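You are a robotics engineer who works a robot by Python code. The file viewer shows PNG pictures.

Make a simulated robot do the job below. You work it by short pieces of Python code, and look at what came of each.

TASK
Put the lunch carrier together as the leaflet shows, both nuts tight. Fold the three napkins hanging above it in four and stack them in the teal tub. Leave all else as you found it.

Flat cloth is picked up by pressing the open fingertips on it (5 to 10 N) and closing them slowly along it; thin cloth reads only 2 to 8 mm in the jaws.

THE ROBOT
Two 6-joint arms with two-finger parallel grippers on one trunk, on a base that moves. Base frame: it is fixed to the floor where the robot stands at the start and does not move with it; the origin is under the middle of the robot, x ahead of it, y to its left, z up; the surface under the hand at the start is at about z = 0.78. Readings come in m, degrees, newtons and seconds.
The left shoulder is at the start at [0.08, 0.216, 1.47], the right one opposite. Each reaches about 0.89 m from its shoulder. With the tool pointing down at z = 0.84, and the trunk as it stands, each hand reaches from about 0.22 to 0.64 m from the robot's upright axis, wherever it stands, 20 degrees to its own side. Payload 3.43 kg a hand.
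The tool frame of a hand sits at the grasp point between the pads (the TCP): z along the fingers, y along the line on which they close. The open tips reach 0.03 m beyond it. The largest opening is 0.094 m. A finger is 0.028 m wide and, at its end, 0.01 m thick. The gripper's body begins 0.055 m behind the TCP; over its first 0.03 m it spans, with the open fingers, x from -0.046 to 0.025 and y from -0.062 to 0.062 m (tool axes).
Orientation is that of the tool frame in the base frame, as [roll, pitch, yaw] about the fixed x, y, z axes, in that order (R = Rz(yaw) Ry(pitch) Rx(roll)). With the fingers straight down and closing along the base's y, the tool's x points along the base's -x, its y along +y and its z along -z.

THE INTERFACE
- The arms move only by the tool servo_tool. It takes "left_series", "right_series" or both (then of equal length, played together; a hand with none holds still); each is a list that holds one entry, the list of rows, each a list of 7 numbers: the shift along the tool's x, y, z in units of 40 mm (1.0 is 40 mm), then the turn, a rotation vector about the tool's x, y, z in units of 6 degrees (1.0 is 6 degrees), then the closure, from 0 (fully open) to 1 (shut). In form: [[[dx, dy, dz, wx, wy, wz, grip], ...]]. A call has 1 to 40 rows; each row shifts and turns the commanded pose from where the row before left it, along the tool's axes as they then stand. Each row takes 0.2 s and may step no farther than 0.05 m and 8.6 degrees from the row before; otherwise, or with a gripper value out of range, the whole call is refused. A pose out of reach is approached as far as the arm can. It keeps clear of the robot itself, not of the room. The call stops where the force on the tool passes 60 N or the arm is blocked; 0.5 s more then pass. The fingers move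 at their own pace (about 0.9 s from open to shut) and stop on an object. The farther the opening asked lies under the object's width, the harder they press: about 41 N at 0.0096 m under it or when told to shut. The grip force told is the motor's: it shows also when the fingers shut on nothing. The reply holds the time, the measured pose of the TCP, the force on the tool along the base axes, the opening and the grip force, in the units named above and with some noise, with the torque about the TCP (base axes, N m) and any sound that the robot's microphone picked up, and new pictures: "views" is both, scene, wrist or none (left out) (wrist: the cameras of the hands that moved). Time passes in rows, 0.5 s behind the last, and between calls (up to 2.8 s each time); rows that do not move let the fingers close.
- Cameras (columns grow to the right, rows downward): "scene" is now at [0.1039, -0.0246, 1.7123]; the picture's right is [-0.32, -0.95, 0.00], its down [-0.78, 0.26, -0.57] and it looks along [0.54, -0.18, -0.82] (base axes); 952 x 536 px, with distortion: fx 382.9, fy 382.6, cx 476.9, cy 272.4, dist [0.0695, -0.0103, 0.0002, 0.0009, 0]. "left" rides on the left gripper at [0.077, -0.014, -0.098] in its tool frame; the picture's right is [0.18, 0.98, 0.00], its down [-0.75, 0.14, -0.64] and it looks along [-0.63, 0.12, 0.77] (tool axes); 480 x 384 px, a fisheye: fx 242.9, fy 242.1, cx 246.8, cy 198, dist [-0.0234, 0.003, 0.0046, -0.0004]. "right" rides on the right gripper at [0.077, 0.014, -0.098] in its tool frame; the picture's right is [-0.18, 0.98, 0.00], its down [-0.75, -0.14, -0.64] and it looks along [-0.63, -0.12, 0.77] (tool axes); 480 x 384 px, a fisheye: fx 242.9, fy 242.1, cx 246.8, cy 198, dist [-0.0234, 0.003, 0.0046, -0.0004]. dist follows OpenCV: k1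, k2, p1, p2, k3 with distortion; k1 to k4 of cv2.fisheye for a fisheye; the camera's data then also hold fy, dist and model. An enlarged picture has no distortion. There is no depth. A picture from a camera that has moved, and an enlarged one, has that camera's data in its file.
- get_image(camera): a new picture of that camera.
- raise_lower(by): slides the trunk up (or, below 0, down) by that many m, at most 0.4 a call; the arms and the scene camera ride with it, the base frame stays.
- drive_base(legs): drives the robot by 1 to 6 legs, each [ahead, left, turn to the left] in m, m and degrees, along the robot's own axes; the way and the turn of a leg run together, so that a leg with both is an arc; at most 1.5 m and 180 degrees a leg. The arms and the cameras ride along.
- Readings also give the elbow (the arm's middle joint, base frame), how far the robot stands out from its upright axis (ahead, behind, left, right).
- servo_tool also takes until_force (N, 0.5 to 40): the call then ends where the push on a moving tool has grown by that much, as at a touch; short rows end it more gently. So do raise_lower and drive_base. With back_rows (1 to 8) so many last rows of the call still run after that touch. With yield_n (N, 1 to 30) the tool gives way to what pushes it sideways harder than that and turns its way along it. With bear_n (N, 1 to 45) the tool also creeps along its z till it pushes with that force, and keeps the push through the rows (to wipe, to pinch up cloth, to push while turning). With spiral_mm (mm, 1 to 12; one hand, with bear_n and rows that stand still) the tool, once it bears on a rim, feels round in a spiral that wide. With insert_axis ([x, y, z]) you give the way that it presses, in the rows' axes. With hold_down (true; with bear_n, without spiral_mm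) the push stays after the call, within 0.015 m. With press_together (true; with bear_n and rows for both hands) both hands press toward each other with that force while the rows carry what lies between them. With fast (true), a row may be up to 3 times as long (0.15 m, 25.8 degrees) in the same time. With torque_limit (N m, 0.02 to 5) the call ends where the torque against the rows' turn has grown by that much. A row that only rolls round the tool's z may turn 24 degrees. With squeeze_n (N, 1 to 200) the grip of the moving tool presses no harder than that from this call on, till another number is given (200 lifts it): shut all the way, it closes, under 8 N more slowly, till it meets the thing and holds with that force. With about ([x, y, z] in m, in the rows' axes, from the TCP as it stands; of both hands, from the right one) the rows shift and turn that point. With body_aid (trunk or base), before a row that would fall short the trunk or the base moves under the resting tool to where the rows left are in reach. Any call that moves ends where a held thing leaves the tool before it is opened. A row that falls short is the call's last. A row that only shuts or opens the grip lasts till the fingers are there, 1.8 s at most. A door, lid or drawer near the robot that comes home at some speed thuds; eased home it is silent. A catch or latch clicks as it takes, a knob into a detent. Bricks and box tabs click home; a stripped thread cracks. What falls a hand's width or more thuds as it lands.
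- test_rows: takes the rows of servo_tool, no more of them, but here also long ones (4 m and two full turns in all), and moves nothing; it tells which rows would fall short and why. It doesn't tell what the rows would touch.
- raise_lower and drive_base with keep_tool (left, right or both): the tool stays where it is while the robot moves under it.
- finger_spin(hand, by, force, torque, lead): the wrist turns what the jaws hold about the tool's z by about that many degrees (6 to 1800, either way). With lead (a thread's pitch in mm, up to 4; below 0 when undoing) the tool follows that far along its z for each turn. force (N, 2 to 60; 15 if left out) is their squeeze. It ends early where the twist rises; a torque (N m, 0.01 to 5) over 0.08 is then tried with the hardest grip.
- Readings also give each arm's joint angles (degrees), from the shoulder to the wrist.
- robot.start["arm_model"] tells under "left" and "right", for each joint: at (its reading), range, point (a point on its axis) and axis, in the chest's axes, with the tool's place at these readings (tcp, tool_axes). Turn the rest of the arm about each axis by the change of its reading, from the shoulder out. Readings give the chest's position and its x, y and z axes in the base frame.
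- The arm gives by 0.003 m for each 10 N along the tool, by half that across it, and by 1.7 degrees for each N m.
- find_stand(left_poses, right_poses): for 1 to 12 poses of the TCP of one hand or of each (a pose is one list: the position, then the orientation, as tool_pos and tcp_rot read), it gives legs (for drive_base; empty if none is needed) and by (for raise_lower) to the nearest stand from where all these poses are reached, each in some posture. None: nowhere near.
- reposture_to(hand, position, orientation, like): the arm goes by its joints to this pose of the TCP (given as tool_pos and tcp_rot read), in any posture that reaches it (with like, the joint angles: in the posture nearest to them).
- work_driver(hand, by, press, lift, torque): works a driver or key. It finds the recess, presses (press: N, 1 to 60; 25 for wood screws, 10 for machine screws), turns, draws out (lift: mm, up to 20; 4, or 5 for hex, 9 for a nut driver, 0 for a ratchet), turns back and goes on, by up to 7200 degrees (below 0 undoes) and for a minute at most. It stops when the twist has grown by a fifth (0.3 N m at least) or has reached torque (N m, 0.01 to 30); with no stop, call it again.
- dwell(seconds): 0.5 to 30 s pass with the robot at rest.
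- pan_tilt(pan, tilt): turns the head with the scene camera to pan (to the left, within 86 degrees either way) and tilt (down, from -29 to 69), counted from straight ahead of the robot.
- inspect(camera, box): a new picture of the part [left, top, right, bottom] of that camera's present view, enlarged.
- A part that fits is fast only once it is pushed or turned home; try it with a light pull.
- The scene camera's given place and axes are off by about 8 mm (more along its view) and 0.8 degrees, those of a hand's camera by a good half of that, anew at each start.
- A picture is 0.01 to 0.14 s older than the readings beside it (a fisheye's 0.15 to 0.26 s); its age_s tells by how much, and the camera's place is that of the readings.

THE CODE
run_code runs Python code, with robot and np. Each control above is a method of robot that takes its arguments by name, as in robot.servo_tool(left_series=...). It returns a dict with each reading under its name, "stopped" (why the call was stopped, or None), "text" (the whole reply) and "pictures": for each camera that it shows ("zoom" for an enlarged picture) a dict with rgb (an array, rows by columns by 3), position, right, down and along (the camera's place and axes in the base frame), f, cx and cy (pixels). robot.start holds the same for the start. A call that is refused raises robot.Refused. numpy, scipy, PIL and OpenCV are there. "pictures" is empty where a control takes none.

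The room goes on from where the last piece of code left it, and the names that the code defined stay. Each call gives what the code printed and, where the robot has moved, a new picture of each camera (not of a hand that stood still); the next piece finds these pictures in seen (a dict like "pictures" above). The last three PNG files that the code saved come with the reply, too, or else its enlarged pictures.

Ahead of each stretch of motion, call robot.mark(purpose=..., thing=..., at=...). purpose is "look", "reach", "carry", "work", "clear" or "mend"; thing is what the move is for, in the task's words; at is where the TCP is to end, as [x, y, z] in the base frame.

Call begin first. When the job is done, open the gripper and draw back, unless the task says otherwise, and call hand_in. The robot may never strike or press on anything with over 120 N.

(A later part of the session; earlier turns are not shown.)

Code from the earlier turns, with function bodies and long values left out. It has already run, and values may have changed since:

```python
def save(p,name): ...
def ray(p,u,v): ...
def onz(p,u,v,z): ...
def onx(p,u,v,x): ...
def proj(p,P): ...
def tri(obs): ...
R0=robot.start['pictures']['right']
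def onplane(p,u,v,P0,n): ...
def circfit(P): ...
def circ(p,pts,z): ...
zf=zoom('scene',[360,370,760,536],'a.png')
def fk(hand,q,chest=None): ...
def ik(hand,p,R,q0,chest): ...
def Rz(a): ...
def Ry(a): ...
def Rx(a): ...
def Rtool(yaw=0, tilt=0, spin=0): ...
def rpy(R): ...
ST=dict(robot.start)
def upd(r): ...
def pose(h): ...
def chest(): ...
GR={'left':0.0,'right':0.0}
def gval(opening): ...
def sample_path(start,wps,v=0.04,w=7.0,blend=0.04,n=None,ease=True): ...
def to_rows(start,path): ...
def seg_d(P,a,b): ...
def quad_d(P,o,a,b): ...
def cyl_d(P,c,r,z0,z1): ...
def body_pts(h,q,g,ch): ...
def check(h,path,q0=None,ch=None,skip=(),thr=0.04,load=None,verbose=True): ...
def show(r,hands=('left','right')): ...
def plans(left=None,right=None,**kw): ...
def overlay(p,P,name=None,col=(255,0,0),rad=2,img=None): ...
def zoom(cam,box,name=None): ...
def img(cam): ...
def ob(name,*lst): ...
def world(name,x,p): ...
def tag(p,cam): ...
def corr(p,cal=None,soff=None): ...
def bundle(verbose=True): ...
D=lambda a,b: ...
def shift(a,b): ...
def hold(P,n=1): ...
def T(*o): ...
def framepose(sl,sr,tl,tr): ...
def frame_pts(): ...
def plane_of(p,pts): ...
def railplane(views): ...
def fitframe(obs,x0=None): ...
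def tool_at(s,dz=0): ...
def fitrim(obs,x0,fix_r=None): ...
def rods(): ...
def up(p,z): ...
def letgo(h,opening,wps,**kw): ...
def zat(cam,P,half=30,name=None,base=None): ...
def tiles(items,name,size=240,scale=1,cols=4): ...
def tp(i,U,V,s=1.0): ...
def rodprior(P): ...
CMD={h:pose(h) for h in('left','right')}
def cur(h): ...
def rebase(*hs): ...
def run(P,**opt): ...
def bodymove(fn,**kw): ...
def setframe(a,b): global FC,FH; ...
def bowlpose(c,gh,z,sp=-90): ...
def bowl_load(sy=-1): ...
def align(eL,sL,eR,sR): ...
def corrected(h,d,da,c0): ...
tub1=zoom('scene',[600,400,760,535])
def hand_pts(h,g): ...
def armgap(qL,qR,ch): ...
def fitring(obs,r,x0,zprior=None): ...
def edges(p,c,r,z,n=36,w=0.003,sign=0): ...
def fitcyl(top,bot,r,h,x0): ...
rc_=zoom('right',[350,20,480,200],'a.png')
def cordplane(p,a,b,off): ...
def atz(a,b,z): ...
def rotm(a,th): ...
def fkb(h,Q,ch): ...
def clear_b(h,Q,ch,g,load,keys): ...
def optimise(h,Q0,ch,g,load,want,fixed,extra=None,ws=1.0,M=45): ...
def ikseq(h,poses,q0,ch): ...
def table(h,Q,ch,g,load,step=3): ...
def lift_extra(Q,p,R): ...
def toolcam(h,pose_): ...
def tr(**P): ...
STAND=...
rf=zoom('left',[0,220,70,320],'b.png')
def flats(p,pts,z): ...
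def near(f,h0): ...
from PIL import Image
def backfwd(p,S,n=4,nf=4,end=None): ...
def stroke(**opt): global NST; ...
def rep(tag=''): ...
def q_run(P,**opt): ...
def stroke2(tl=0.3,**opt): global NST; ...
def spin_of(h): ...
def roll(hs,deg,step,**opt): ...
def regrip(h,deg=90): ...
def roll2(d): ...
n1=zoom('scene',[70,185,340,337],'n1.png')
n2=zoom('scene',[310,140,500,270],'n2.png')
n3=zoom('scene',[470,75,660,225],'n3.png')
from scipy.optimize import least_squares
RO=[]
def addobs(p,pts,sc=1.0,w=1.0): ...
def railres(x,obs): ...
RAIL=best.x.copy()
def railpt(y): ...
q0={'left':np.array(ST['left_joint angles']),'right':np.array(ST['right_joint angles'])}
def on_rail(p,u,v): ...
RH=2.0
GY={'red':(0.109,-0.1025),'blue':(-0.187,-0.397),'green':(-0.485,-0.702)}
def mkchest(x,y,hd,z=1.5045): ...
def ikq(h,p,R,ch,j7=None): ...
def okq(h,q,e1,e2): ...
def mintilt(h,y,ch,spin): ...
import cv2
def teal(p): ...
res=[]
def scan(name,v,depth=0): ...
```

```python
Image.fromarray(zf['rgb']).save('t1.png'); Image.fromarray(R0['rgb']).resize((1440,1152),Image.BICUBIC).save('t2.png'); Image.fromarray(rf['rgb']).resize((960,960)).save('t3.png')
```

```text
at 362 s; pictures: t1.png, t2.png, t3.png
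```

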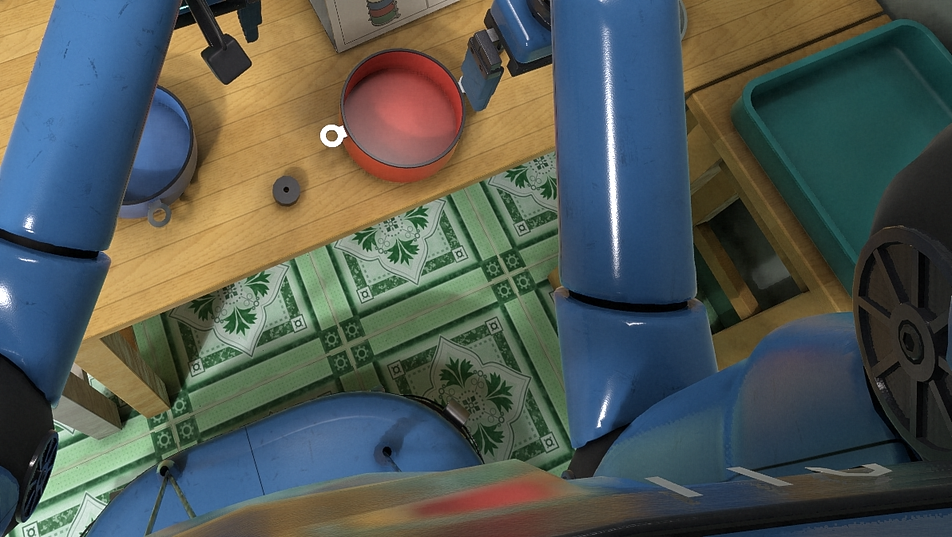

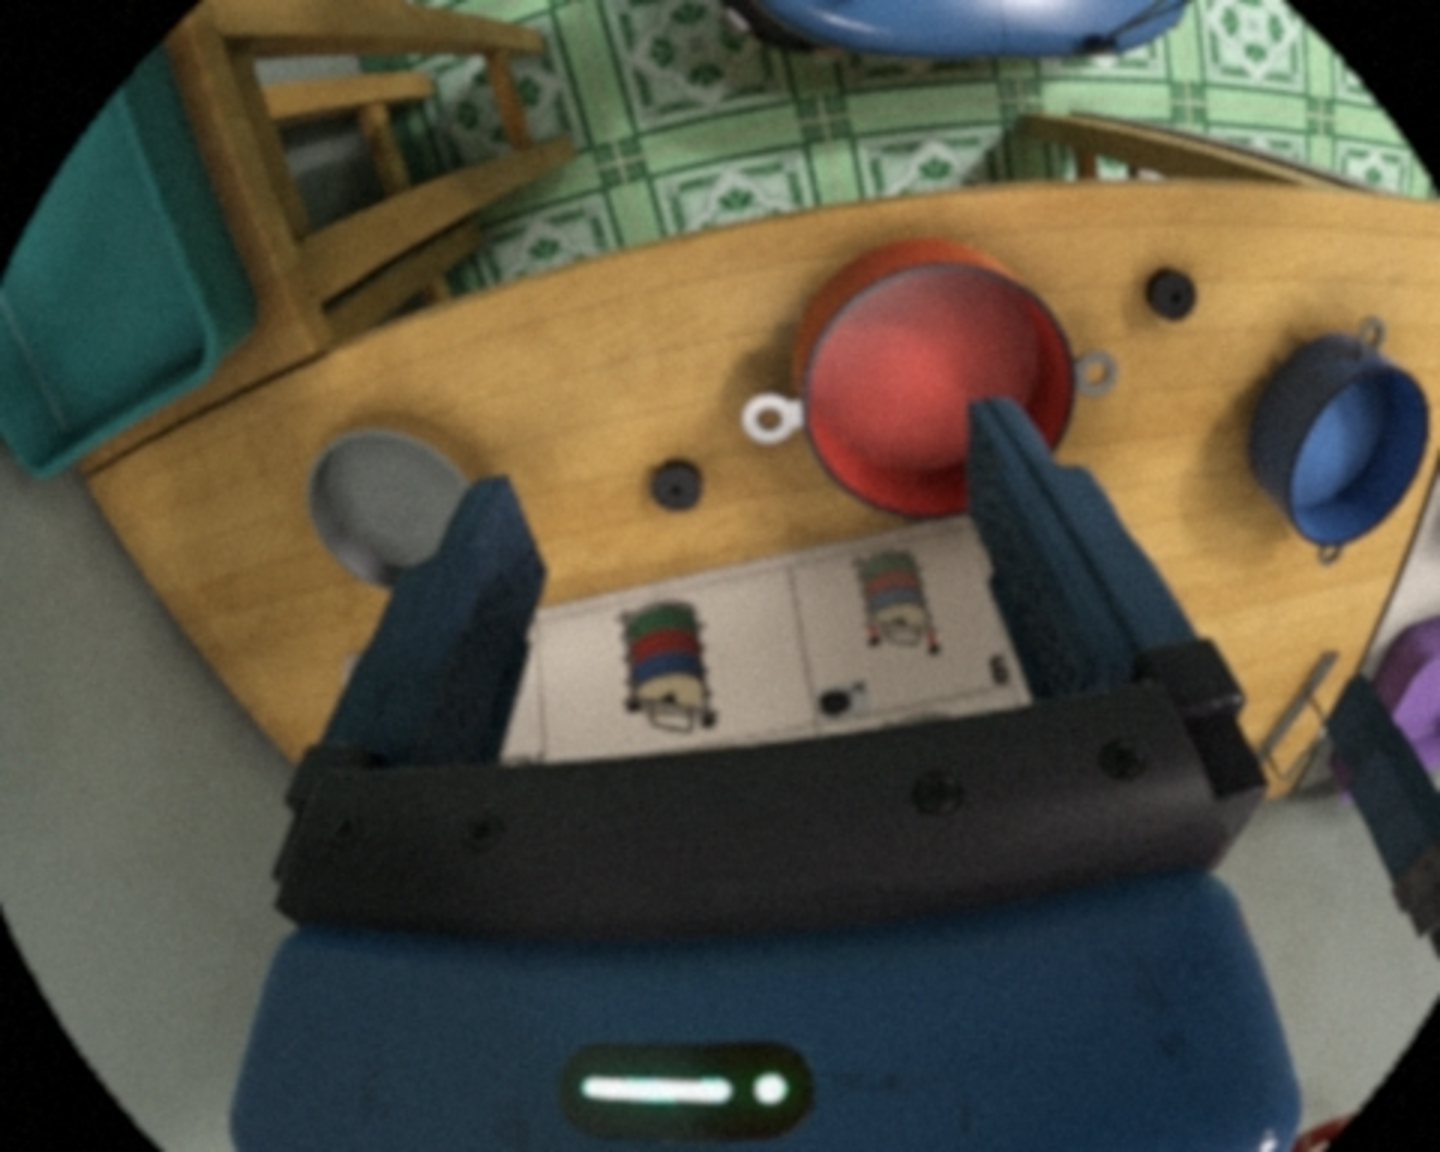

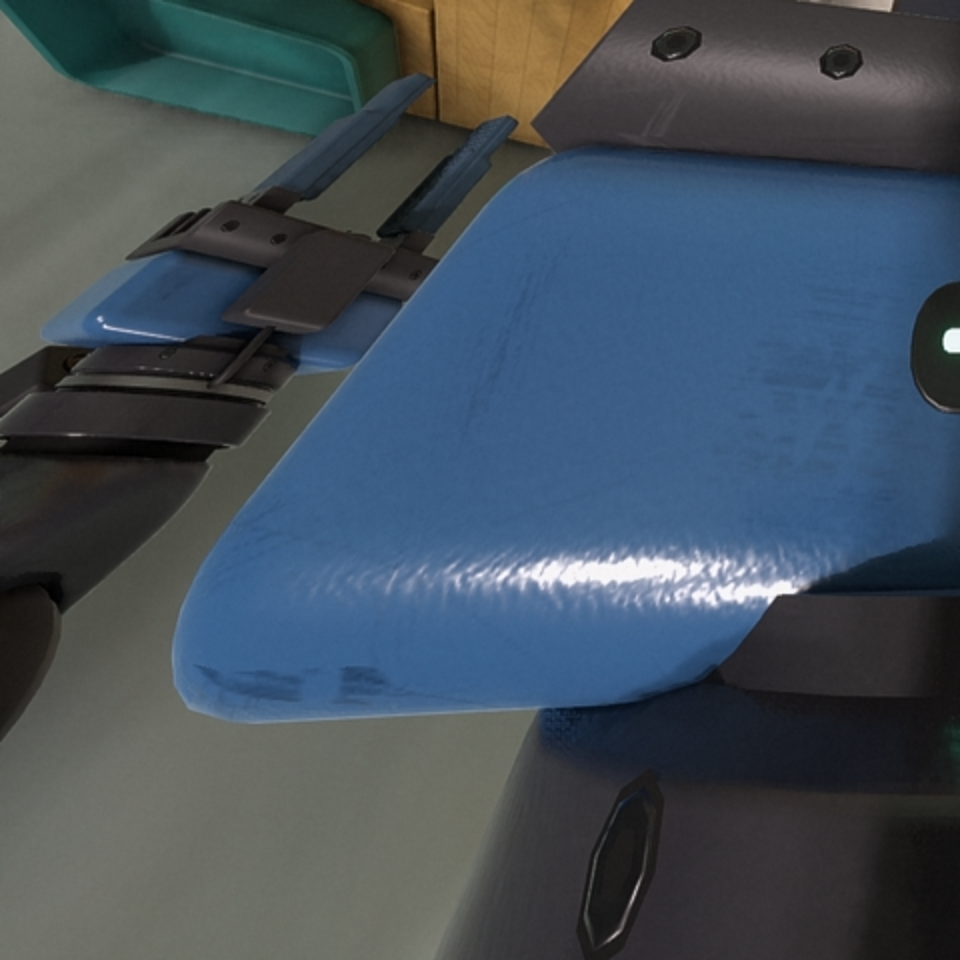

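```python
for nm in ('zf','R0','rc_','rf','tub1','bs','s0'):
    p=globals()[nm]; print(nm,[k for k in p.keys() if k not in('rgb','position','right','down','along','f','cx','cy')],p.get('cam'))
def C(p,cam=None):
    if 'cam' not in p and cam: tag(p,cam)
    return corr(p)
zfC=C(zf,'scene');R0C=C(R0,'right');rcC=C(rc_,'right');t1C=C(tub1,'scene');rfC=C(rf,'left')
print('stool corner',T((zfC,686,93),(R0C,328/3,352/3),(rcC,105,210)))
print('far-left rim inner',T((zfC,752,92),(R0C,204/3,358/3),(rcC,167,112)))
print('far-right rim outer',T((zfC,912,21),(R0C,42/3,476/3),(t1C,540,103),(rfC,161,68)))
for z in (0.82,0.83,0.84):
    print(z)
    print(' zf left rim outer',[np.round(onz(zfC,u,v,z)[:2],3).tolist() for u,v in [(743,105),(800,190),(855,272)]])
    print(' zf far rim outer',[np.round(onz(zfC,u,v,z)[:2],3).tolist() for u,v in [(755,80),(820,50),(890,21)]])
    print(' t1 far rim outer',[np.round(onz(t1C,u,v,z)[:2],3).tolist() for u,v in [(305,200),(410,152),(510,106)]],'right',[np.round(onz(t1C,u,v,z)[:2],3).tolist() for u,v in [(570,122),(625,205)]])
    print(' rc left rim outer',[np.round(onz(rcC,u/2,v/2,z)[:2],3).tolist() for u,v in [(370,257),(550,128),(715,5)]],'far',[np.round(onz(rcC,u/2,v/2,z)[:2],3).tolist() for u,v in [(272,10),(285,200)]])
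    print(' rf',[np.round(onz(rfC,u/2,v/2,z)[:2],3).tolist() for u,v in [(322,137),(200,108),(70,78),(10,14)]])
```

```text
zf ['age_s'] None
R0 ['fy', 'dist', 'model', 'age_s', 'cam', 'stand'] right
rc_ ['age_s', 'cam', 'stand', 'poses', 'gaps'] right
rf ['age_s', 'cam', 'stand', 'poses', 'gaps'] left
tub1 ['age_s', 'cam', 'stand', 'poses', 'gaps'] scene
bs ['fy', 'dist', 'model', 'age_s', 'cam', 'stand', 'poses', 'gaps'] scene
s0 ['fy', 'dist', 'model', 'age_s', 'cam', 'stand', 'poses', 'gaps'] scene
stool corner (array([ 0.3277, -0.5325,  0.7651]), 10.0)
far-left rim inner (array([ 0.2937, -0.5571,  0.8297]), 9.9)
far-right rim outer (array([ 0.3018, -0.7261,  0.8472]), 9.5)
0.82
 zf left rim outer [[0.289, -0.551], [0.201, -0.552], [0.125, -0.553]]
 zf far rim outer [[0.307, -0.578], [0.312, -0.659], [0.315, -0.746]]
 t1 far rim outer [[0.308, -0.616], [0.31, -0.682], [0.313, -0.748]] right [[0.295, -0.773], [0.25, -0.774]]
 rc left rim outer [[0.279, -0.547], [0.231, -0.548], [0.197, -0.549]] far [[0.306, -0.608], [0.304, -0.573]]
 rf [[0.256, -0.809], [0.16, -0.806], [0.071, -0.806], [0.066, -0.688]]
0.83
 zf left rim outer [[0.287, -0.545], [0.2, -0.546], [0.125, -0.547]]
 zf far rim outer [[0.305, -0.571], [0.31, -0.651], [0.313, -0.738]]
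 t1 far rim outer [[0.308, -0.612], [0.31, -0.678], [0.312, -0.742]] right [[0.294, -0.767], [0.25, -0.768]]
 rc left rim outer [[0.283, -0.546], [0.237, -0.547], [0.204, -0.548]] far [[0.309, -0.605], [0.307, -0.571]]
 rf [[0.267, -0.777], [0.174, -0.774], [0.088, -0.774], [0.083, -0.66]]
0.84
 zf left rim outer [[0.285, -0.539], [0.199, -0.54], [0.125, -0.541]]
 zf far rim outer [[0.302, -0.565], [0.308, -0.644], [0.311, -0.73]]
 t1 far rim outer [[0.307, -0.608], [0.309, -0.673], [0.311, -0.737]] right [[0.294, -0.762], [0.25, -0.762]]
 rc left rim outer [[0.287, -0.545], [0.242, -0.546], [0.21, -0.548]] far [[0.312, -0.602], [0.31, -0.569]]
 rf [[0.277, -0.744], [0.188, -0.742], [0.106, -0.741], [0.1, -0.632]]
at 362 s; pictures: none, as the robot has not moved
```

```python
from scipy.optimize import fsolve
def shoulders(x,y,hd):
    R=Rz(hd); c=np.array([x,y,0]); return c+R@np.array([0.0797,0.2156,0]), c+R@np.array([0.0797,-0.2156,0])
STANDS={}
for k,(yl,yr) in GY.items():
    for yb in (-0.18,):
        def f(v):
            a,b=shoulders(v[0],yb,v[1]); return [np.linalg.norm((railpt(yl)-a)[:2])-0.657,np.linalg.norm((railpt(yr)-b)[:2])-0.657]
        v=fsolve(f,[0.08,0]); STANDS[k]=(v[0],yb,v[1]); ch=mkchest(*STANDS[k])
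        print(k,np.round(STANDS[k],3),mintilt('left',yl,ch,-90),mintilt('right',yr,ch,-90 if k=='green' else 90))
# table and tub poses from each stand
for k in STANDS:
    ch=mkchest(*STANDS[k]); print(k)
    for nm,h,p,sp in [('layL','left',(0.35,-0.07,0.812),-88),('layR','right',(0.355,-0.28,0.812),92),('hiL','left',(0.47,-0.07,0.95),-88),('hiR','right',(0.47,-0.28,0.95),92),('pinch','right',(0.41,-0.175,0.81),2),
                      ('tub0','right',(0.13,-0.657,0.98),-88),('tub1','right',(0.26,-0.657,0.815),-88),('tub2','right',(0.27,-0.657,0.98),-88),('tub3','right',(0.135,-0.657,0.815),-88)]:
        q,e1,e2=ikq(h,p,Rtool(0,0,sp),ch,0); print('   ',nm,np.round(q).astype(int).tolist(),round(e1*1000,1),round(np.degrees(e2),1))
```

```text
red [ 0.075 -0.18   8.819] (20, [-3, 54, 0, 77, 1, -111, -93]) (20, [-19, 55, 0, 75, -9, -112, -69])
blue [ 0.071 -0.18  -3.917] (20, [-18, 55, 0, 75, -9, -112, -70]) (20, [-4, 54, 0, 77, 1, -111, -92])
green [  0.207  -0.18  -18.497] (25, [-36, 57, 0, 70, -22, -111, -44]) (25, [13, 53, 0, 79, 14, -110, 64])
red
    layL [-36, -12, 0, 85, 0, -74, -61] 0.0 0.0
    layR [-22, -21, 0, 92, 0, -72, -61] 0.0 0.0
    hiL [-27, 2, 0, 97, 0, -99, -70] 0.0 0.0
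    hiR [-11, -9, 0, 108, 0, -99, -72] 0.0 0.0
    pinch [-34, -4, 0, 78, 0, -74, 41] 0.0 0.0
    tub0 [107, -11, 0, 116, -3, -104, -11] 8401.4 141.2
    tub1 [84, -7, 0, 82, 0, -74, 13] 0.0 0.0
    tub2 [82, -10, 0, 115, 0, -104, 15] 0.0 0.0
    tub3 [107, -8, 0, 83, -2, -74, -10] 6003.7 100.9
blue
    layL [-24, -19, 0, 91, 0, -72, -60] 0.0 0.0
    layR [-33, -13, 0, 86, 0, -73, -63] 0.0 0.0
    hiL [-14, -6, 0, 105, 0, -99, -70] 0.0 0.0
    hiR [-24, 0, 0, 99, 0, -99, -72] 0.0 0.0
    pinch [-43, 4, 0, 68, 0, -72, 37] 0.0 0.0
    tub0 [87, -15, 0, 119, 0, -104, -3] 0.0 0.0
    tub1 [60, -8, 0, 82, 0, -74, 24] 0.0 0.0
    tub2 [58, -10, 0, 115, 0, -104, 26] 0.0 0.0
    tub3 [86, -12, 0, 86, 0, -74, -2] 0.0 0.0
green
    layL [-73, -38, 0, 101, 0, -62, 3] 0.1 0.0
    layR [-61, -21, 0, 93, 0, -71, -49] 0.0 0.0
    hiL [-12, -36, 0, 126, 0, -91, -58] 0.0 0.0
    hiR [-45, -11, 0, 110, 0, -99, -65] 0.0 0.0
    pinch [-69, -4, 0, 78, 0, -74, 48] 0.0 0.0
    tub0 [90, -15, 0, 119, 0, -104, -21] 0.0 0.0
    tub1 [61, -13, 0, 87, 0, -74, 8] 0.0 0.0
    tub2 [59, -16, 0, 120, 0, -104, 11] 0.0 0.0
    tub3 [89, -11, 0, 86, 0, -74, -20] 0.0 0.0
at 362 s; pictures: none, as the robot has not moved
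```

```python
for k,(yl,yr) in GY.items():
    yb=-0.185
    def f(v):
        a,b=shoulders(v[0],yb,v[1]); return [np.linalg.norm((railpt(yl)-a)[:2])-0.676,np.linalg.norm((railpt(yr)-b)[:2])-0.676]
    v=fsolve(f,[0.08,0]); STANDS[k]=(v[0],yb,v[1]); ch=mkchest(*STANDS[k])
    print(k,np.round(STANDS[k],3),mintilt('left',yl,ch,-90),mintilt('right',yr,ch,-90 if k=='green' else 90))
rebase('left','right')
g4=gval(0.042)
robot.mark(purpose="clear",thing="both nuts",at=[0.60,0.145,1.07])
pl,Rl=pose('left'); pr,Rr=pose('right')
P=plans(left=[(up(pl,0)+[0,0,0] if False else pl+[0,0,0.035],Rl,g4,0.018),(pl+[-0.01,0.01,0.085],Rtool(0,12,-100),g4,0.025)],
        right=[(pr+[0,0,0.035],Rr,g4,0.018),(pr+[-0.01,-0.035,0.085],Rtool(0,12,80),g4,0.025)],blend=0.02)
P={h:[(CMD[h][0],CMD[h][1],g4)]+[(p,R,g4) for p,R,g in P[h]] for h in P}
print(len(P['left']),tr(**P))
```

```text
red [ 0.057 -0.185  8.815] (0, [-3, 77, 0, 30, 0, -107, -94]) (0, [-16, 77, 0, 30, 0, -107, -67])
blue [ 0.05  -0.185 -3.569] (0, [-15, 77, 0, 30, 0, -107, -70]) (0, [-4, 77, 0, 30, 0, -107, -91])
green [  0.18   -0.185 -17.536] (0, [-28, 77, 0, 30, 0, -107, -43]) (0, [8, 77, 0, 30, 0, -107, 63])
7 every row is in reach
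at 362 s; pictures: scene
```

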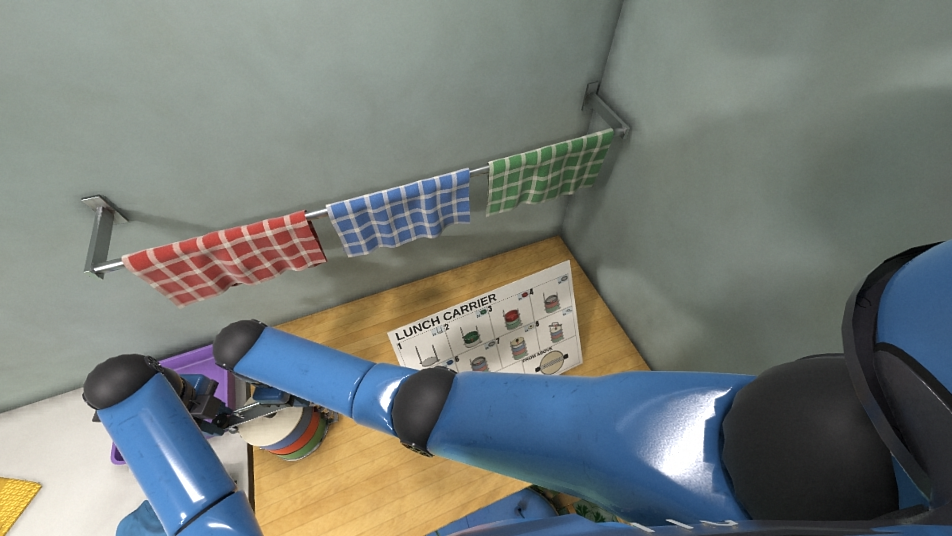

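```python
run(P)
def leg_to(x,y,hd):
    bx,by,bh=ST['robot x, y, heading']; th=np.radians(hd-bh)
    d=Rz(-bh)[:2,:2]@np.array([x-bx,y-by])
    V=np.eye(2) if abs(th)<1e-4 else np.array([[np.sin(th),-(1-np.cos(th))],[1-np.cos(th),np.sin(th)]])/th
    a=np.linalg.solve(V,d); return [float(a[0]),float(a[1]),float(hd-bh)]
sx,sy,sh=STANDS['red']
lg=leg_to(sx-0.003,sy-0.002,sh); print(lg)
robot.mark(purpose="reach",thing="red napkin",at=[0.775,0.109,1.28])
bodymove(robot.drive_base,legs=[lg])
print(ST['robot x, y, heading'],chest()[0],pose('left')[0],pose('right')[0])
c1=zoom('scene',[150,300,450,470],'c1.png')
```

```text
t 364.4 stopped None
  left [0.5943, 0.1546, 1.0773] [168.5, -1.8, 78.8] F [0.8, -0.6, -0.3] T [0.13, 0.12, 0.07] gap 0.0421 0.0
  right [0.5958, -0.0393, 1.0763] [-167.7, 2.6, -100.5] F [-0.1, -1.1, -0.5] T [0.25, 0.07, 0.02] gap 0.0424 0.0
  | left joints allow a turn about the tool's z of: [40.0, -290.0]
  | right joints allow a turn about the tool's z of: [200.0, -140.0]
  | stops so far: 1
   meas-cmd left [-1.3 -0.6 -0.4] [-0.21  0.37 -1.4 ]
   meas-cmd right [0.5 0.3 0.4] [ 0.44 -0.56 -0.73]
[-0.09255089291900188, 0.05324935750653862, 9.014916106057989]
t 366.4 stopped None
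  left [0.4284, 0.2643, 1.078] [168.5, -1.8, 87.8] F [-0.2, 0.2, -0.2] T [-0.02, -0.04, 0.07] gap 0.0421 0.0
  right [0.4607, 0.0724, 1.0769] [-167.6, 2.5, -91.1] F [1.8, -0.5, -0.2] T [0.25, 0.43, 0.03] gap 0.0424 0.0
  | stops so far: 1
  chest [0.0519, -0.1855, 1.5045] [0.0547, -0.1845, 8.7] [array([-1.6, -0.2, -0.3]), array([0.7, 0.4, 0.2])]
[0.0547, -0.1845, 8.7] [ 0.0519 -0.1855  1.5045] [0.4284 0.2643 1.078 ] [0.4607 0.0724 1.0769]
at 366 s; pictures: scene, right, left, c1.png
```

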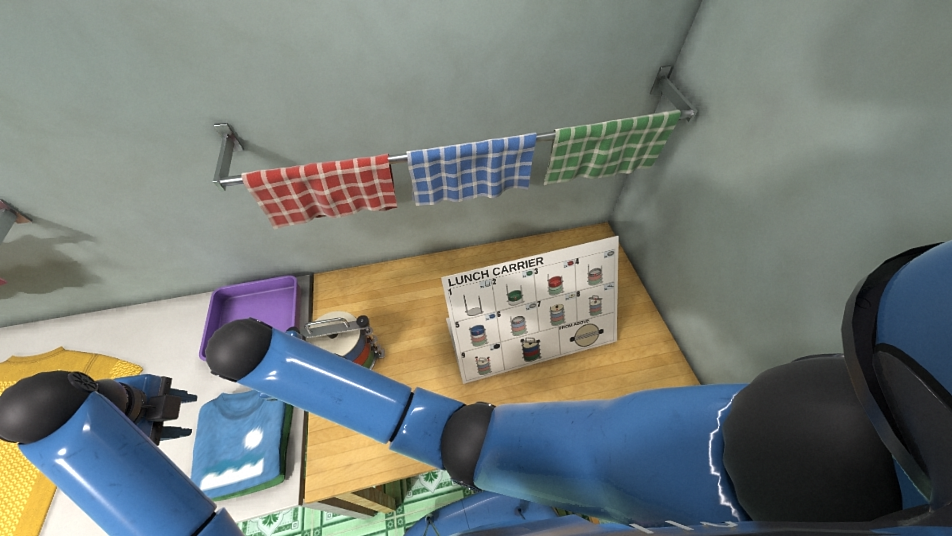

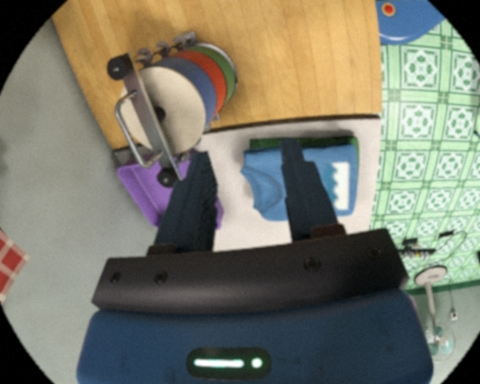

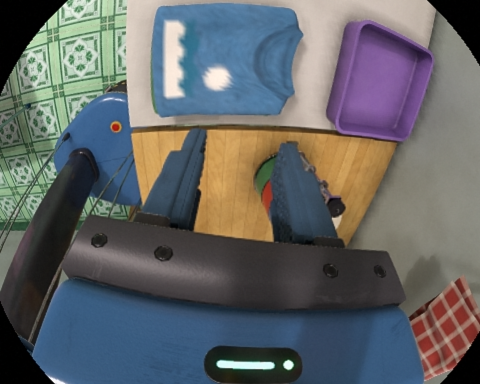

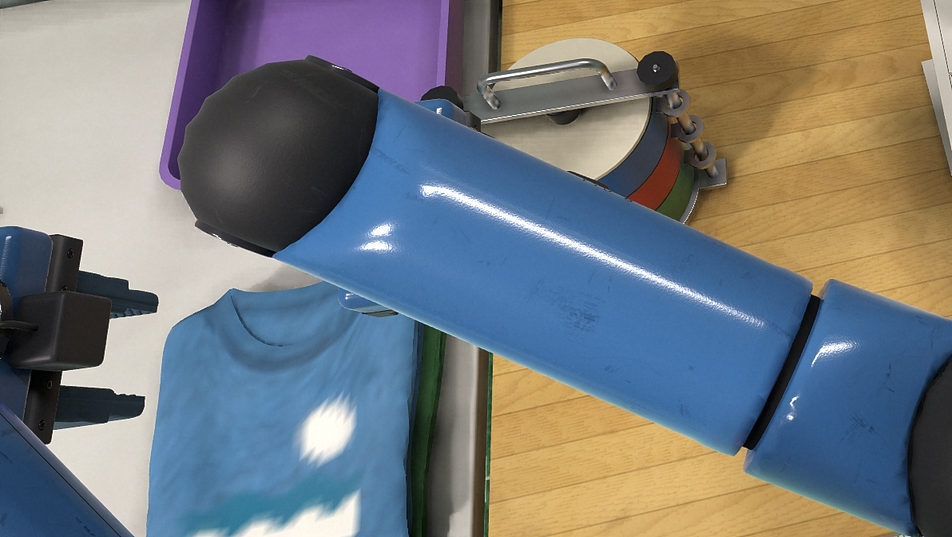

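```python
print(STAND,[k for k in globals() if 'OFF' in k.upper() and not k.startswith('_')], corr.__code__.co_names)
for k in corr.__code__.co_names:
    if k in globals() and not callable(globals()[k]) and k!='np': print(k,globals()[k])
c2=zoom('right',[90,20,250,200],'c2.png')
m1=zoom('scene',[200,110,430,240],'m1.png')
m2=zoom('scene',[490,55,720,185],'m2.png')
```

```text
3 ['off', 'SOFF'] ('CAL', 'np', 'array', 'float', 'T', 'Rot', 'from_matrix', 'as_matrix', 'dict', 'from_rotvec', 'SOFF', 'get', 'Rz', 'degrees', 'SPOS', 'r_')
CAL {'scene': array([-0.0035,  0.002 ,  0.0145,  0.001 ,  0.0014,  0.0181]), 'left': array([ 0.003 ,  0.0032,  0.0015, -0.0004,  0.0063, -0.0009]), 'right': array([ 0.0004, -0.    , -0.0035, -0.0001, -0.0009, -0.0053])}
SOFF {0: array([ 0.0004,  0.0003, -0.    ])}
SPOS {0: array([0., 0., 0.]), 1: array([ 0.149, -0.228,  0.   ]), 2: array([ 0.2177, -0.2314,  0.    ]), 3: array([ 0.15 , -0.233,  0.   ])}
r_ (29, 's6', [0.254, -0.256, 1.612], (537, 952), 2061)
at 366 s; pictures: c2.png, m1.png, m2.png
```

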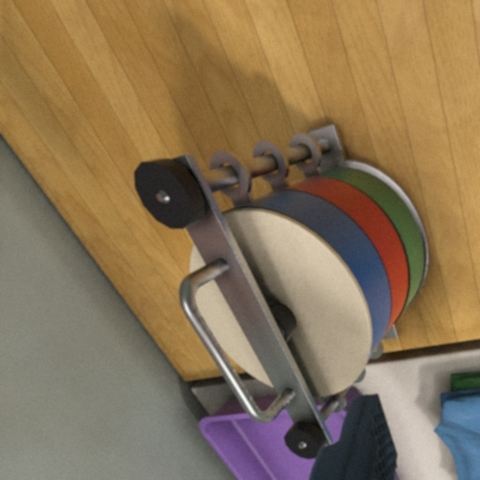

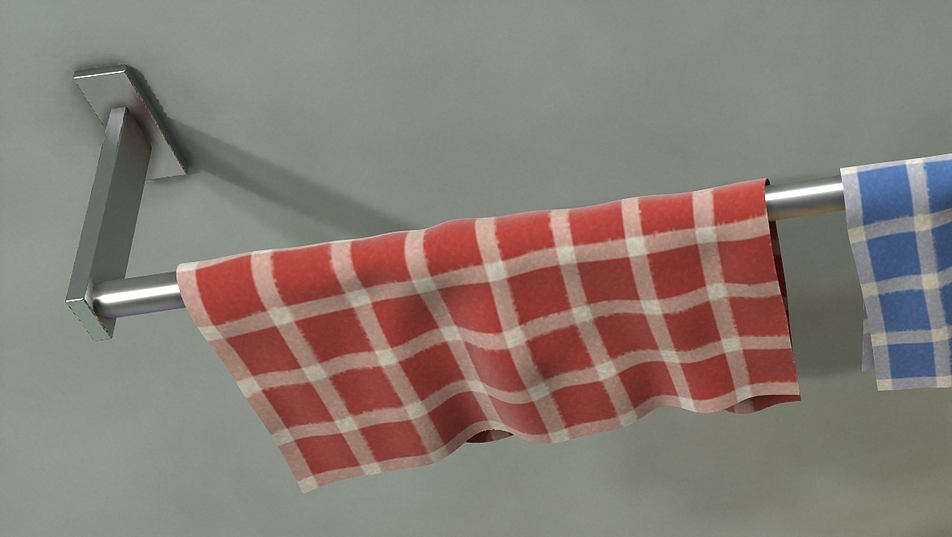

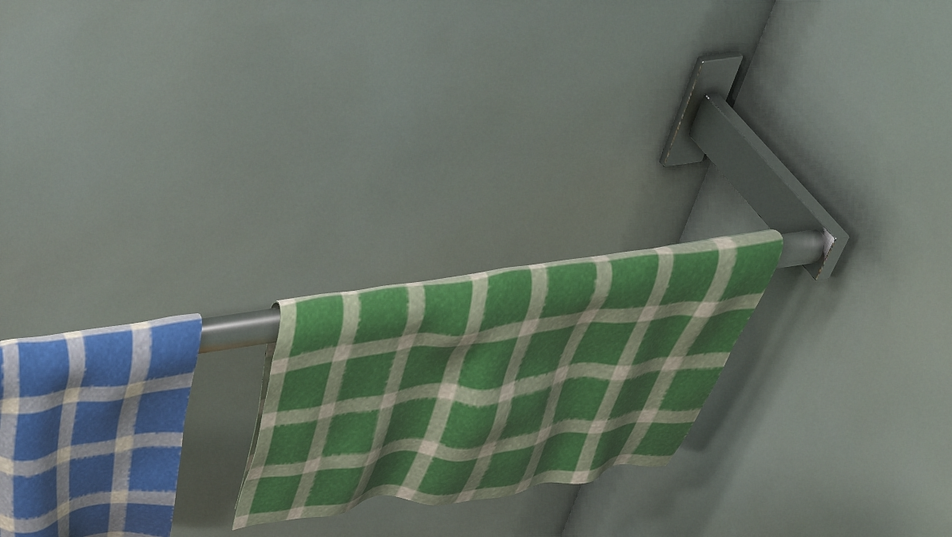

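```python
def qs(h,path,ch=None,q0=None):
    ch=ch or chest(); q=np.array(ST[h+'_joint angles']) if q0 is None else q0; out=[]
    for p,R,g in path:
        q,e1,e2=ik(h,np.array(p),R,q,ch); out.append(np.r_[q,e1*1000,np.degrees(e2)])
    return np.array(out)
def brief(P,ch=None):
    for h in P:
        Q=qs(h,P[h],ch); print(h,len(Q),'j1',Q[:,0].min().round(),Q[:,0].max().round(),'elbow',Q[:,3].min().round(),Q[:,3].max().round(),'j6min',Q[:,5].min().round(1),'@',Q[:,5].argmin(),'j7',Q[:,6].min().round(),Q[:,6].max().round(),'err',Q[:,7].max().round(1),Q[:,8].max().round(1),'jump',np.abs(np.diff(Q[:,:7],axis=0)).max().round(1))
def rp(y,dx=0,dz=0): return railpt(y)+np.array([dx,0,dz])
gR=gval(0.044)
yl,yr=GY['red']
def reach_wps(y,spin,first):
    return first+[(rp(y,-0.165,0.0),Rtool(RH,40,spin),gR),(rp(y,-0.075,0.066),Rtool(RH,29,spin),gR),(rp(y,-0.02,0.066),Rtool(RH,13,spin),gR,0.02),(rp(y,0,0.060),Rtool(RH,0,spin),gR,0.015)]
P=plans(left=reach_wps(yl,-90,[]),right=reach_wps(yr,90,[]),blend=0.04)
P=hold(P,2)
brief(P)
for h in P: check(h,P[h],thr=0.03)
print(tr(**P))
for h in P: print(h,[np.round(p+R[:,2]*0.03,3).tolist() for p,R,g in P[h]])
```

```text
left 18 j1 -3.0 26.0 elbow 23.0 123.0 j6min -113.8 @ 12 j7 -123.0 -94.0 err 0.0 0.0 jump 19.0
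right 18 j1 -51.0 -16.0 elbow 25.0 112.0 j6min -113.7 @ 12 j7 -69.0 -33.0 err 0.0 0.0 jump 17.7
left n 18 ikerr 0.0mm 0.0deg @15 jump 19 qend [-3, 80, 0, 23, 0, -103, -94] {'rail': (0.024, 'hand', 17), 'napkins': (0.022, 'hand', 17)}
right n 18 ikerr 0.0mm 0.0deg @15 jump 18 qend [-16, 79, 0, 25, 0, -104, -67] {'rail': (0.025, 'hand', 15), 'napkins': (0.022, 'hand', 15)}
every row is in reach
left [[0.449, 0.255, 1.061], [0.475, 0.234, 1.084], [0.501, 0.213, 1.108], [0.527, 0.192, 1.132], [0.553, 0.172, 1.156], [0.578, 0.151, 1.18], [0.604, 0.13, 1.204], [0.632, 0.115, 1.229], [0.66, 0.11, 1.251], [0.69, 0.11, 1.273], [0.717, 0.109, 1.286], [0.734, 0.109, 1.289], [0.75, 0.109, 1.288], [0.763, 0.109, 1.286], [0.771, 0.109, 1.283], [0.775, 0.109, 1.281], [0.775, 0.109, 1.281], [0.775, 0.109, 1.281]]
right [[0.478, 0.061, 1.059], [0.501, 0.038, 1.083], [0.524, 0.014, 1.107], [0.547, -0.009, 1.131], [0.569, -0.033, 1.156], [0.592, -0.056, 1.18], [0.615, -0.079, 1.205], [0.64, -0.096, 1.229], [0.668, -0.102, 1.251], [0.698, -0.102, 1.273], [0.724, -0.102, 1.286], [0.742, -0.102, 1.289], [0.757, -0.102, 1.288], [0.77, -0.102, 1.286], [0.779, -0.102, 1.283], [0.782, -0.102, 1.281], [0.782, -0.102, 1.281], [0.782, -0.102, 1.281]]
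at 366 s; pictures: scene
```

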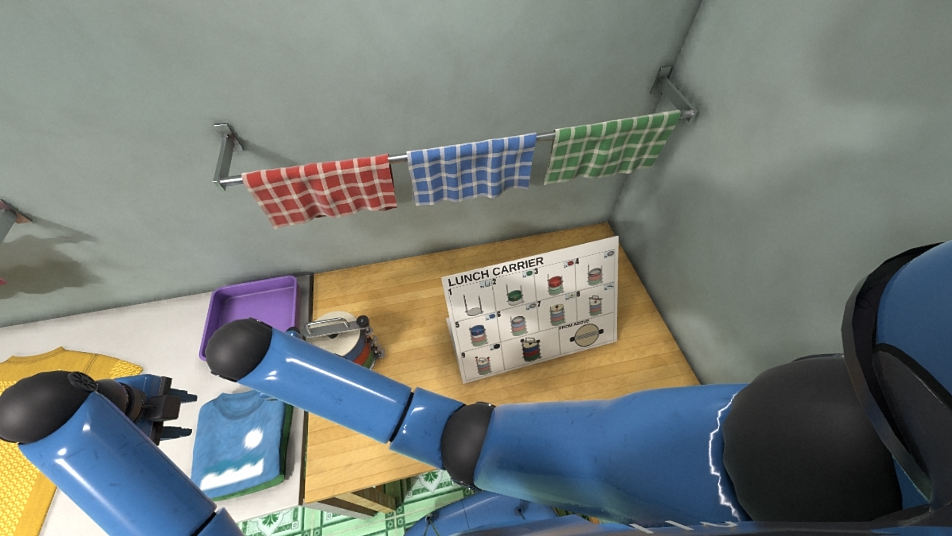

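```python
TL=2.0
def reach_wps(y,spin,first,tl=None):
    tl=TL if tl is None else tl
    return first+[(rp(y,-0.165,0.0),Rtool(RH,44,spin),gR),(rp(y,-0.075,0.066),Rtool(RH,33,spin),gR),(rp(y,-0.022,0.066),Rtool(RH,19,spin),gR,0.016),(rp(y,-0.001,0.060),Rtool(RH,tl,spin),gR,0.005)]
P=plans(left=reach_wps(yl,-90,[]),right=reach_wps(yr,90,[]),blend=0.04)
P=hold(P,2)
brief(P)
t_=tr(**P); print(t_)
if 'every row' in str(t_):
    run(P)
    h1=zat('left',rp(0.135),half=70,name='h1.png')
    h2=zat('right',rp(-0.13),half=70,name='h2.png')
```

```text
left 21 j1 -3.0 26.0 elbow 33.0 124.0 j6min -111.4 @ 14 j7 -123.0 -94.0 err 0.0 0.0 jump 10.8
right 21 j1 -51.0 -16.0 elbow 34.0 113.0 j6min -111.5 @ 14 j7 -69.0 -33.0 err 0.0 0.0 jump 10.0
every row is in reach
t 371.4 stopped None
  left [0.7721, 0.1002, 1.3081] [178.4, 0.1, 90.7] F [0.5, -0.5, -0.2] T [0.08, 0.08, 0.14] gap 0.0421 0.1
  right [0.7811, -0.1065, 1.3111] [-177.5, 0.7, -88.2] F [1.3, -0.2, -0.5] T [0.05, 0.3, -0.09] gap 0.0424 0.0
  | left joints allow a turn about the tool's z of: [70.0, -260.0]
  | right joints allow a turn about the tool's z of: [240.0, -100.0]
  | stops so far: 1
   meas-cmd left [-1.7 -8.8 -3. ] [-0.11  0.4  -1.3 ]
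   meas-cmd right [-0.1 -4.   0. ] [ 0.72 -0.48 -0.2 ]
at 371 s; pictures: scene, right, left, h1.png, h2.png
```

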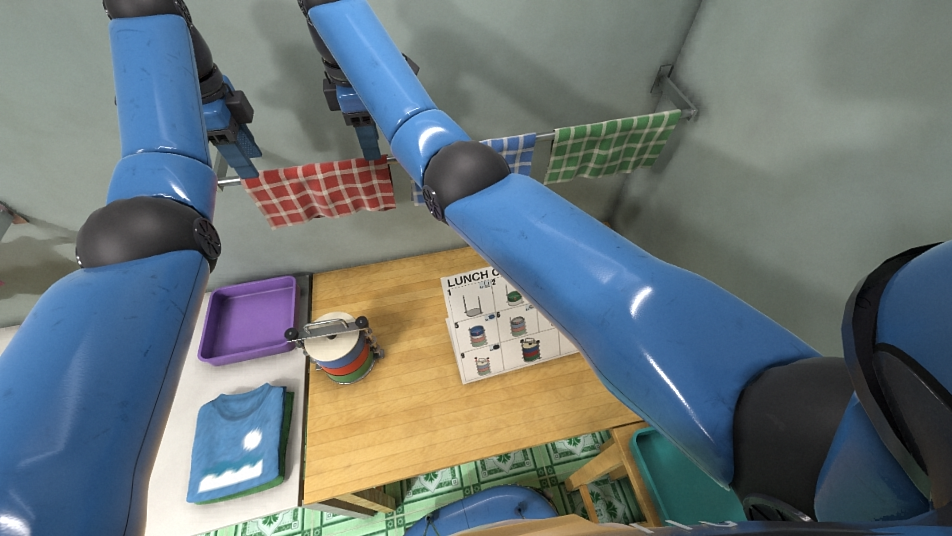

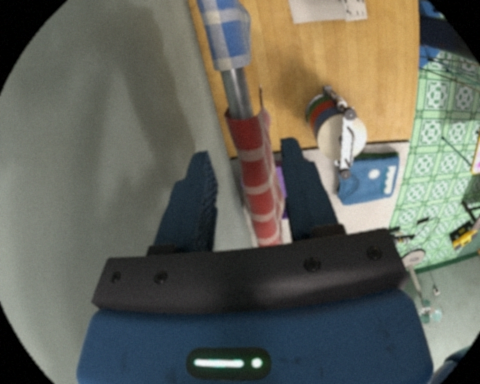

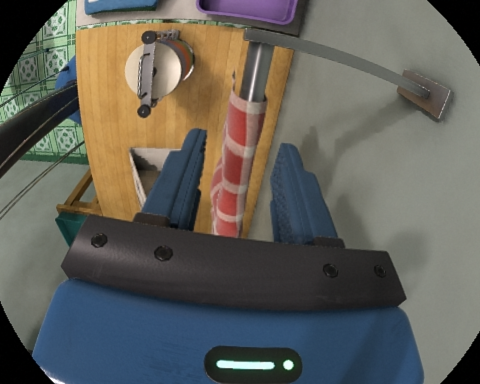

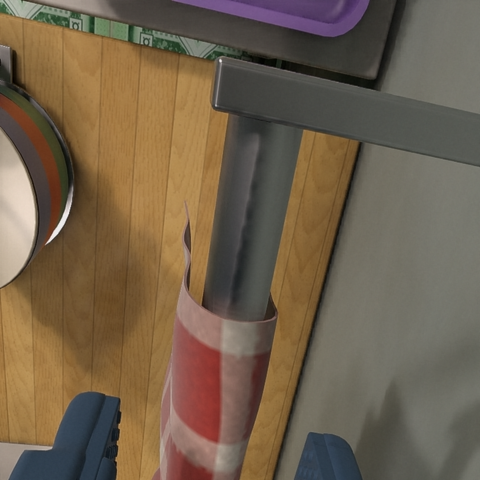

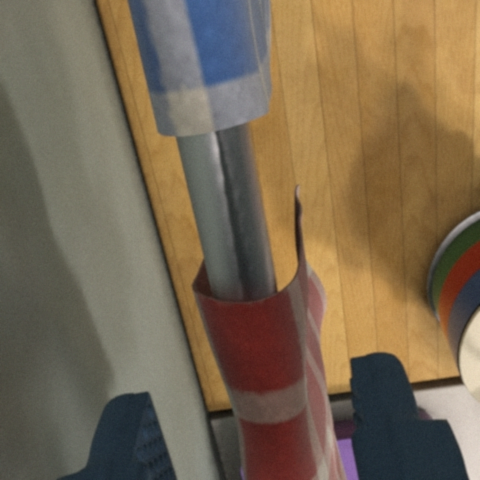

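```python
rebase('left','right')
RO_old=list(RO); RO=[]
addobs(h1,[(229,115),(216,210),(204,303),(302,130),(284,222),(266,315)],w=3)
addobs(h2,[(176,138),(194,215),(211,290),(248,126),(263,208),(277,288)],w=3)
nh=len(RO)
addobs(m1,[(100,283),(172,273),(116,319),(180,309),(772,186),(838,176),(772,220),(842,210)])
addobs(m2,[(205,318),(268,310),(203,353),(268,343),(786,232),(815,229),(778,268),(815,264)])
ALL=RO+RO_old
best=None
for x0 in (0.78,0.785,0.79,0.795):
  for z0 in (1.24,1.245,1.25,1.255):
    s=least_squares(railres,[x0,z0,-0.035,0.0075],args=(ALL,))
    if best is None or s.cost<best.cost: best=s
print(best.x,np.round(best.fun*1000,1))
RAIL=best.x.copy()
print(rp(0.109),rp(-0.1025),pose('left')[0],pose('right')[0])
print('edgeL',onz(corr(h1),232,319,RAIL[1]+0.010),'edgeR',onz(corr(h2),243,301,RAIL[1]+0.010))
print('cloth sides L',onz(corr(h1),176,310,RAIL[1]),onz(corr(h1),277,318,RAIL[1]),'R',onz(corr(h2),193,286,RAIL[1]),onz(corr(h2),303,275,RAIL[1]))
print('front corners', T((corr(h1),185,202),(corr(m1),303,493),(corr(n1),379,434)), T((corr(h2),298,186),(corr(m1),800,401),(corr(n1),876,271)))
```

```text
[ 0.7895  1.251  -0.0343  0.0077] [ 0.8  0.6 -0.2 -0.4  0.2  1.1  0.5  0.6  1.1 -0.3  0.3  0.6  0.3  0.1
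  0.4  0.1 -0.   0.1 -0.4 -0.3  0.4 -0.2  0.1 -0.1  1.   0.5  0.2  0.9
 -0.1  0.2  0.3  0.8  0.8  0.8  1.9  1.2 -0.3  0.4 -0.5 -2.4 -1.3  0.3
 -2.5 -3.  -0.9 -0.2 -2.2 -1.2 -0.8 -0.6 -3.4 -2.7 -0.9 -1.2  1.5  0.9
 -0.9 -0.9]
[0.7754 0.109  1.251 ] [ 0.7827 -0.1025  1.251 ] [0.7721 0.1002 1.3081] [ 0.7811 -0.1065  1.3111]
edgeL [0.7736 0.1304 1.261 ] edgeR [ 0.7831 -0.128   1.261 ]
cloth sides L [0.7606 0.1269 1.251 ] [0.7857 0.1298 1.251 ] R [ 0.7959 -0.1294  1.251 ] [ 0.769  -0.1284  1.251 ]
front corners (array([0.768 , 0.1251, 1.1278]), 3.9) (array([ 0.7712, -0.1254,  1.1387]), 4.3)
at 371 s; pictures: none, as the robot has not moved
```

```python
def onx(p,u,v,x):
    c=corr(p); d=ray(c,u,v)
    if isinstance(d,tuple): o,d=d
    else: o=np.array(c['position'])
    d=np.array(d); return o+d*(x-o[0])/d[0]
print('right edge stripes',[np.round(onx(m1,u,v,0.770),4).tolist() for u,v in [(770,219),(771,235),(778,281),(780,296),(790,335),(792,349),(797,382),(800,401)]])
print('left edge stripes',[np.round(onx(m1,u,v,0.764),4).tolist() for u,v in [(198,328),(205,342),(236,381),(244,395),(272,432),(279,445),(296,478),(303,493)]])
print('back hem R',onx(m1,757,413,0.795),onx(n1,815,291,0.795),T((corr(m1),757,413),(corr(n1),820,290)))
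print('back hem mid',onx(m1,492,443,0.79),onx(n1,562,358,0.79))
print('blue corners: front',T((corr(m1),877,391),(corr(n2),240,485)),'back',T((corr(m1),862,373),(corr(n2),219,464)))
k1=zoom('right',[205,80,290,165],'k1.png'); k2=zoom('left',[205,60,290,150],'k2.png')
```

```text
right edge stripes [[0.77, -0.1294, 1.2532], [0.77, -0.1281, 1.2442], [0.77, -0.1262, 1.2169], [0.77, -0.1254, 1.2076], [0.77, -0.1255, 1.1823], [0.77, -0.1248, 1.173], [0.77, -0.1232, 1.1503], [0.77, -0.1223, 1.1368]]
left edge stripes [[0.764, 0.1289, 1.2378], [0.764, 0.1298, 1.2295], [0.764, 0.1276, 1.2045], [0.764, 0.1281, 1.1954], [0.764, 0.1265, 1.1699], [0.764, 0.1272, 1.1608], [0.764, 0.1292, 1.1372], [0.764, 0.1305, 1.1261]]
back hem R [ 0.795  -0.0955  1.1076] [ 0.795  -0.0834  1.1088] (array([ 0.7779, -0.0991,  1.1283]), 4.1)
back hem mid [0.79   0.0411 1.1171] [0.79   0.0483 1.1157]
blue corners: front (array([ 0.7947, -0.1627,  1.1107]), 0.9) back (array([ 0.8106, -0.1557,  1.1107]), 1.6)
at 371 s; pictures: k1.png, k2.png
```

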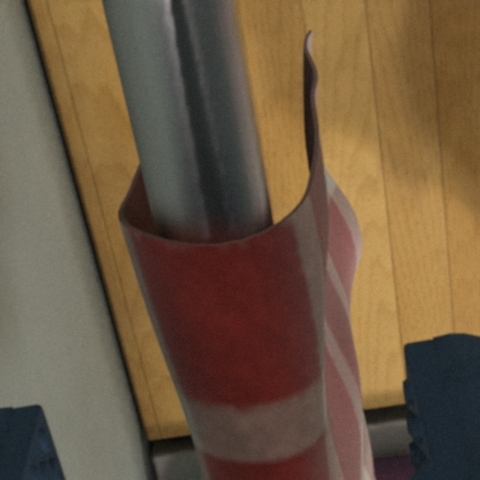

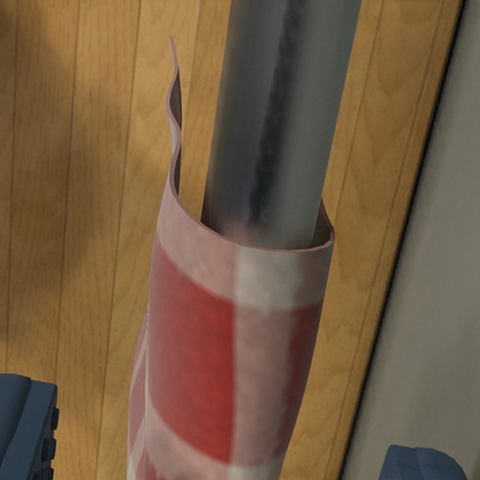

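```python
robot.mark(purpose="reach",thing="red napkin",at=[0.775,0.107,1.271])
yl,yr=0.107,-0.104
def tipP(y,depth,tl,spin,dx=0):
    R=Rtool(RH,tl,spin); return railpt(y)+R[:,2]*(depth-0.03)+Rz(RH)@np.array([dx,0,0]),R
g36=gval(0.036)
pl,Rl=tipP(yl,0.011,TL,-90,-0.0005); pr,Rr=tipP(yr,0.002,TL,90)
P=plans(left=[(pl+[0,0,0.026],Rl,GR['left'],0.01),(pl,Rl,GR['left'],0.01)],right=[(pr+[0,0,0.018],Rr,GR['right'],0.01),(pr,Rr,GR['right'],0.01)],blend=0.01)
P['left']+=[(pl,Rl,GR['left']),(pl,Rl,1.0),(pl,Rl,1.0),(pl,Rl,1.0)]; P['right']+=[(pr,Rr,GR['right'])]*4
brief(P)
run(P,squeeze_n=10)
k1=zoom('right',[195,95,305,205],'k1.png'); k2=zoom('left',[185,80,305,200],'k2.png')
```

```text
left 10 j1 -3.0 -3.0 elbow 35.0 37.0 j6min -108.4 @ 0 j7 -94.0 -94.0 err 0.0 0.0 jump 1.1
right 10 j1 -16.0 -16.0 elbow 36.0 39.0 j6min -108.8 @ 0 j7 -67.0 -67.0 err 0.0 0.0 jump 1.4
t 375.9 stopped None
  left [0.7761, 0.1069, 1.2701] [178.1, 0.2, 91.9] F [4.4, -0.4, -0.1] T [0.08, 0.08, 0.14] gap 0.0181 11.0
  right [0.7823, -0.1038, 1.2797] [-178.3, -0.2, -88.2] F [0.4, -1.2, 0.5] T [0.23, 0.09, -0.02] gap 0.0424 0.0
  | left joints allow a turn about the tool's z of: [70.0, -260.0]
  | right joints allow a turn about the tool's z of: [240.0, -100.0]
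  | stops so far: 1
   meas-cmd left [ 1.8 -0.1  0.2] [-0.2   0.09 -0.1 ]
   meas-cmd right [0.5 0.2 0.8] [-0.21  0.29 -0.2 ]
at 376 s; pictures: scene, right, left, k1.png, k2.png
```

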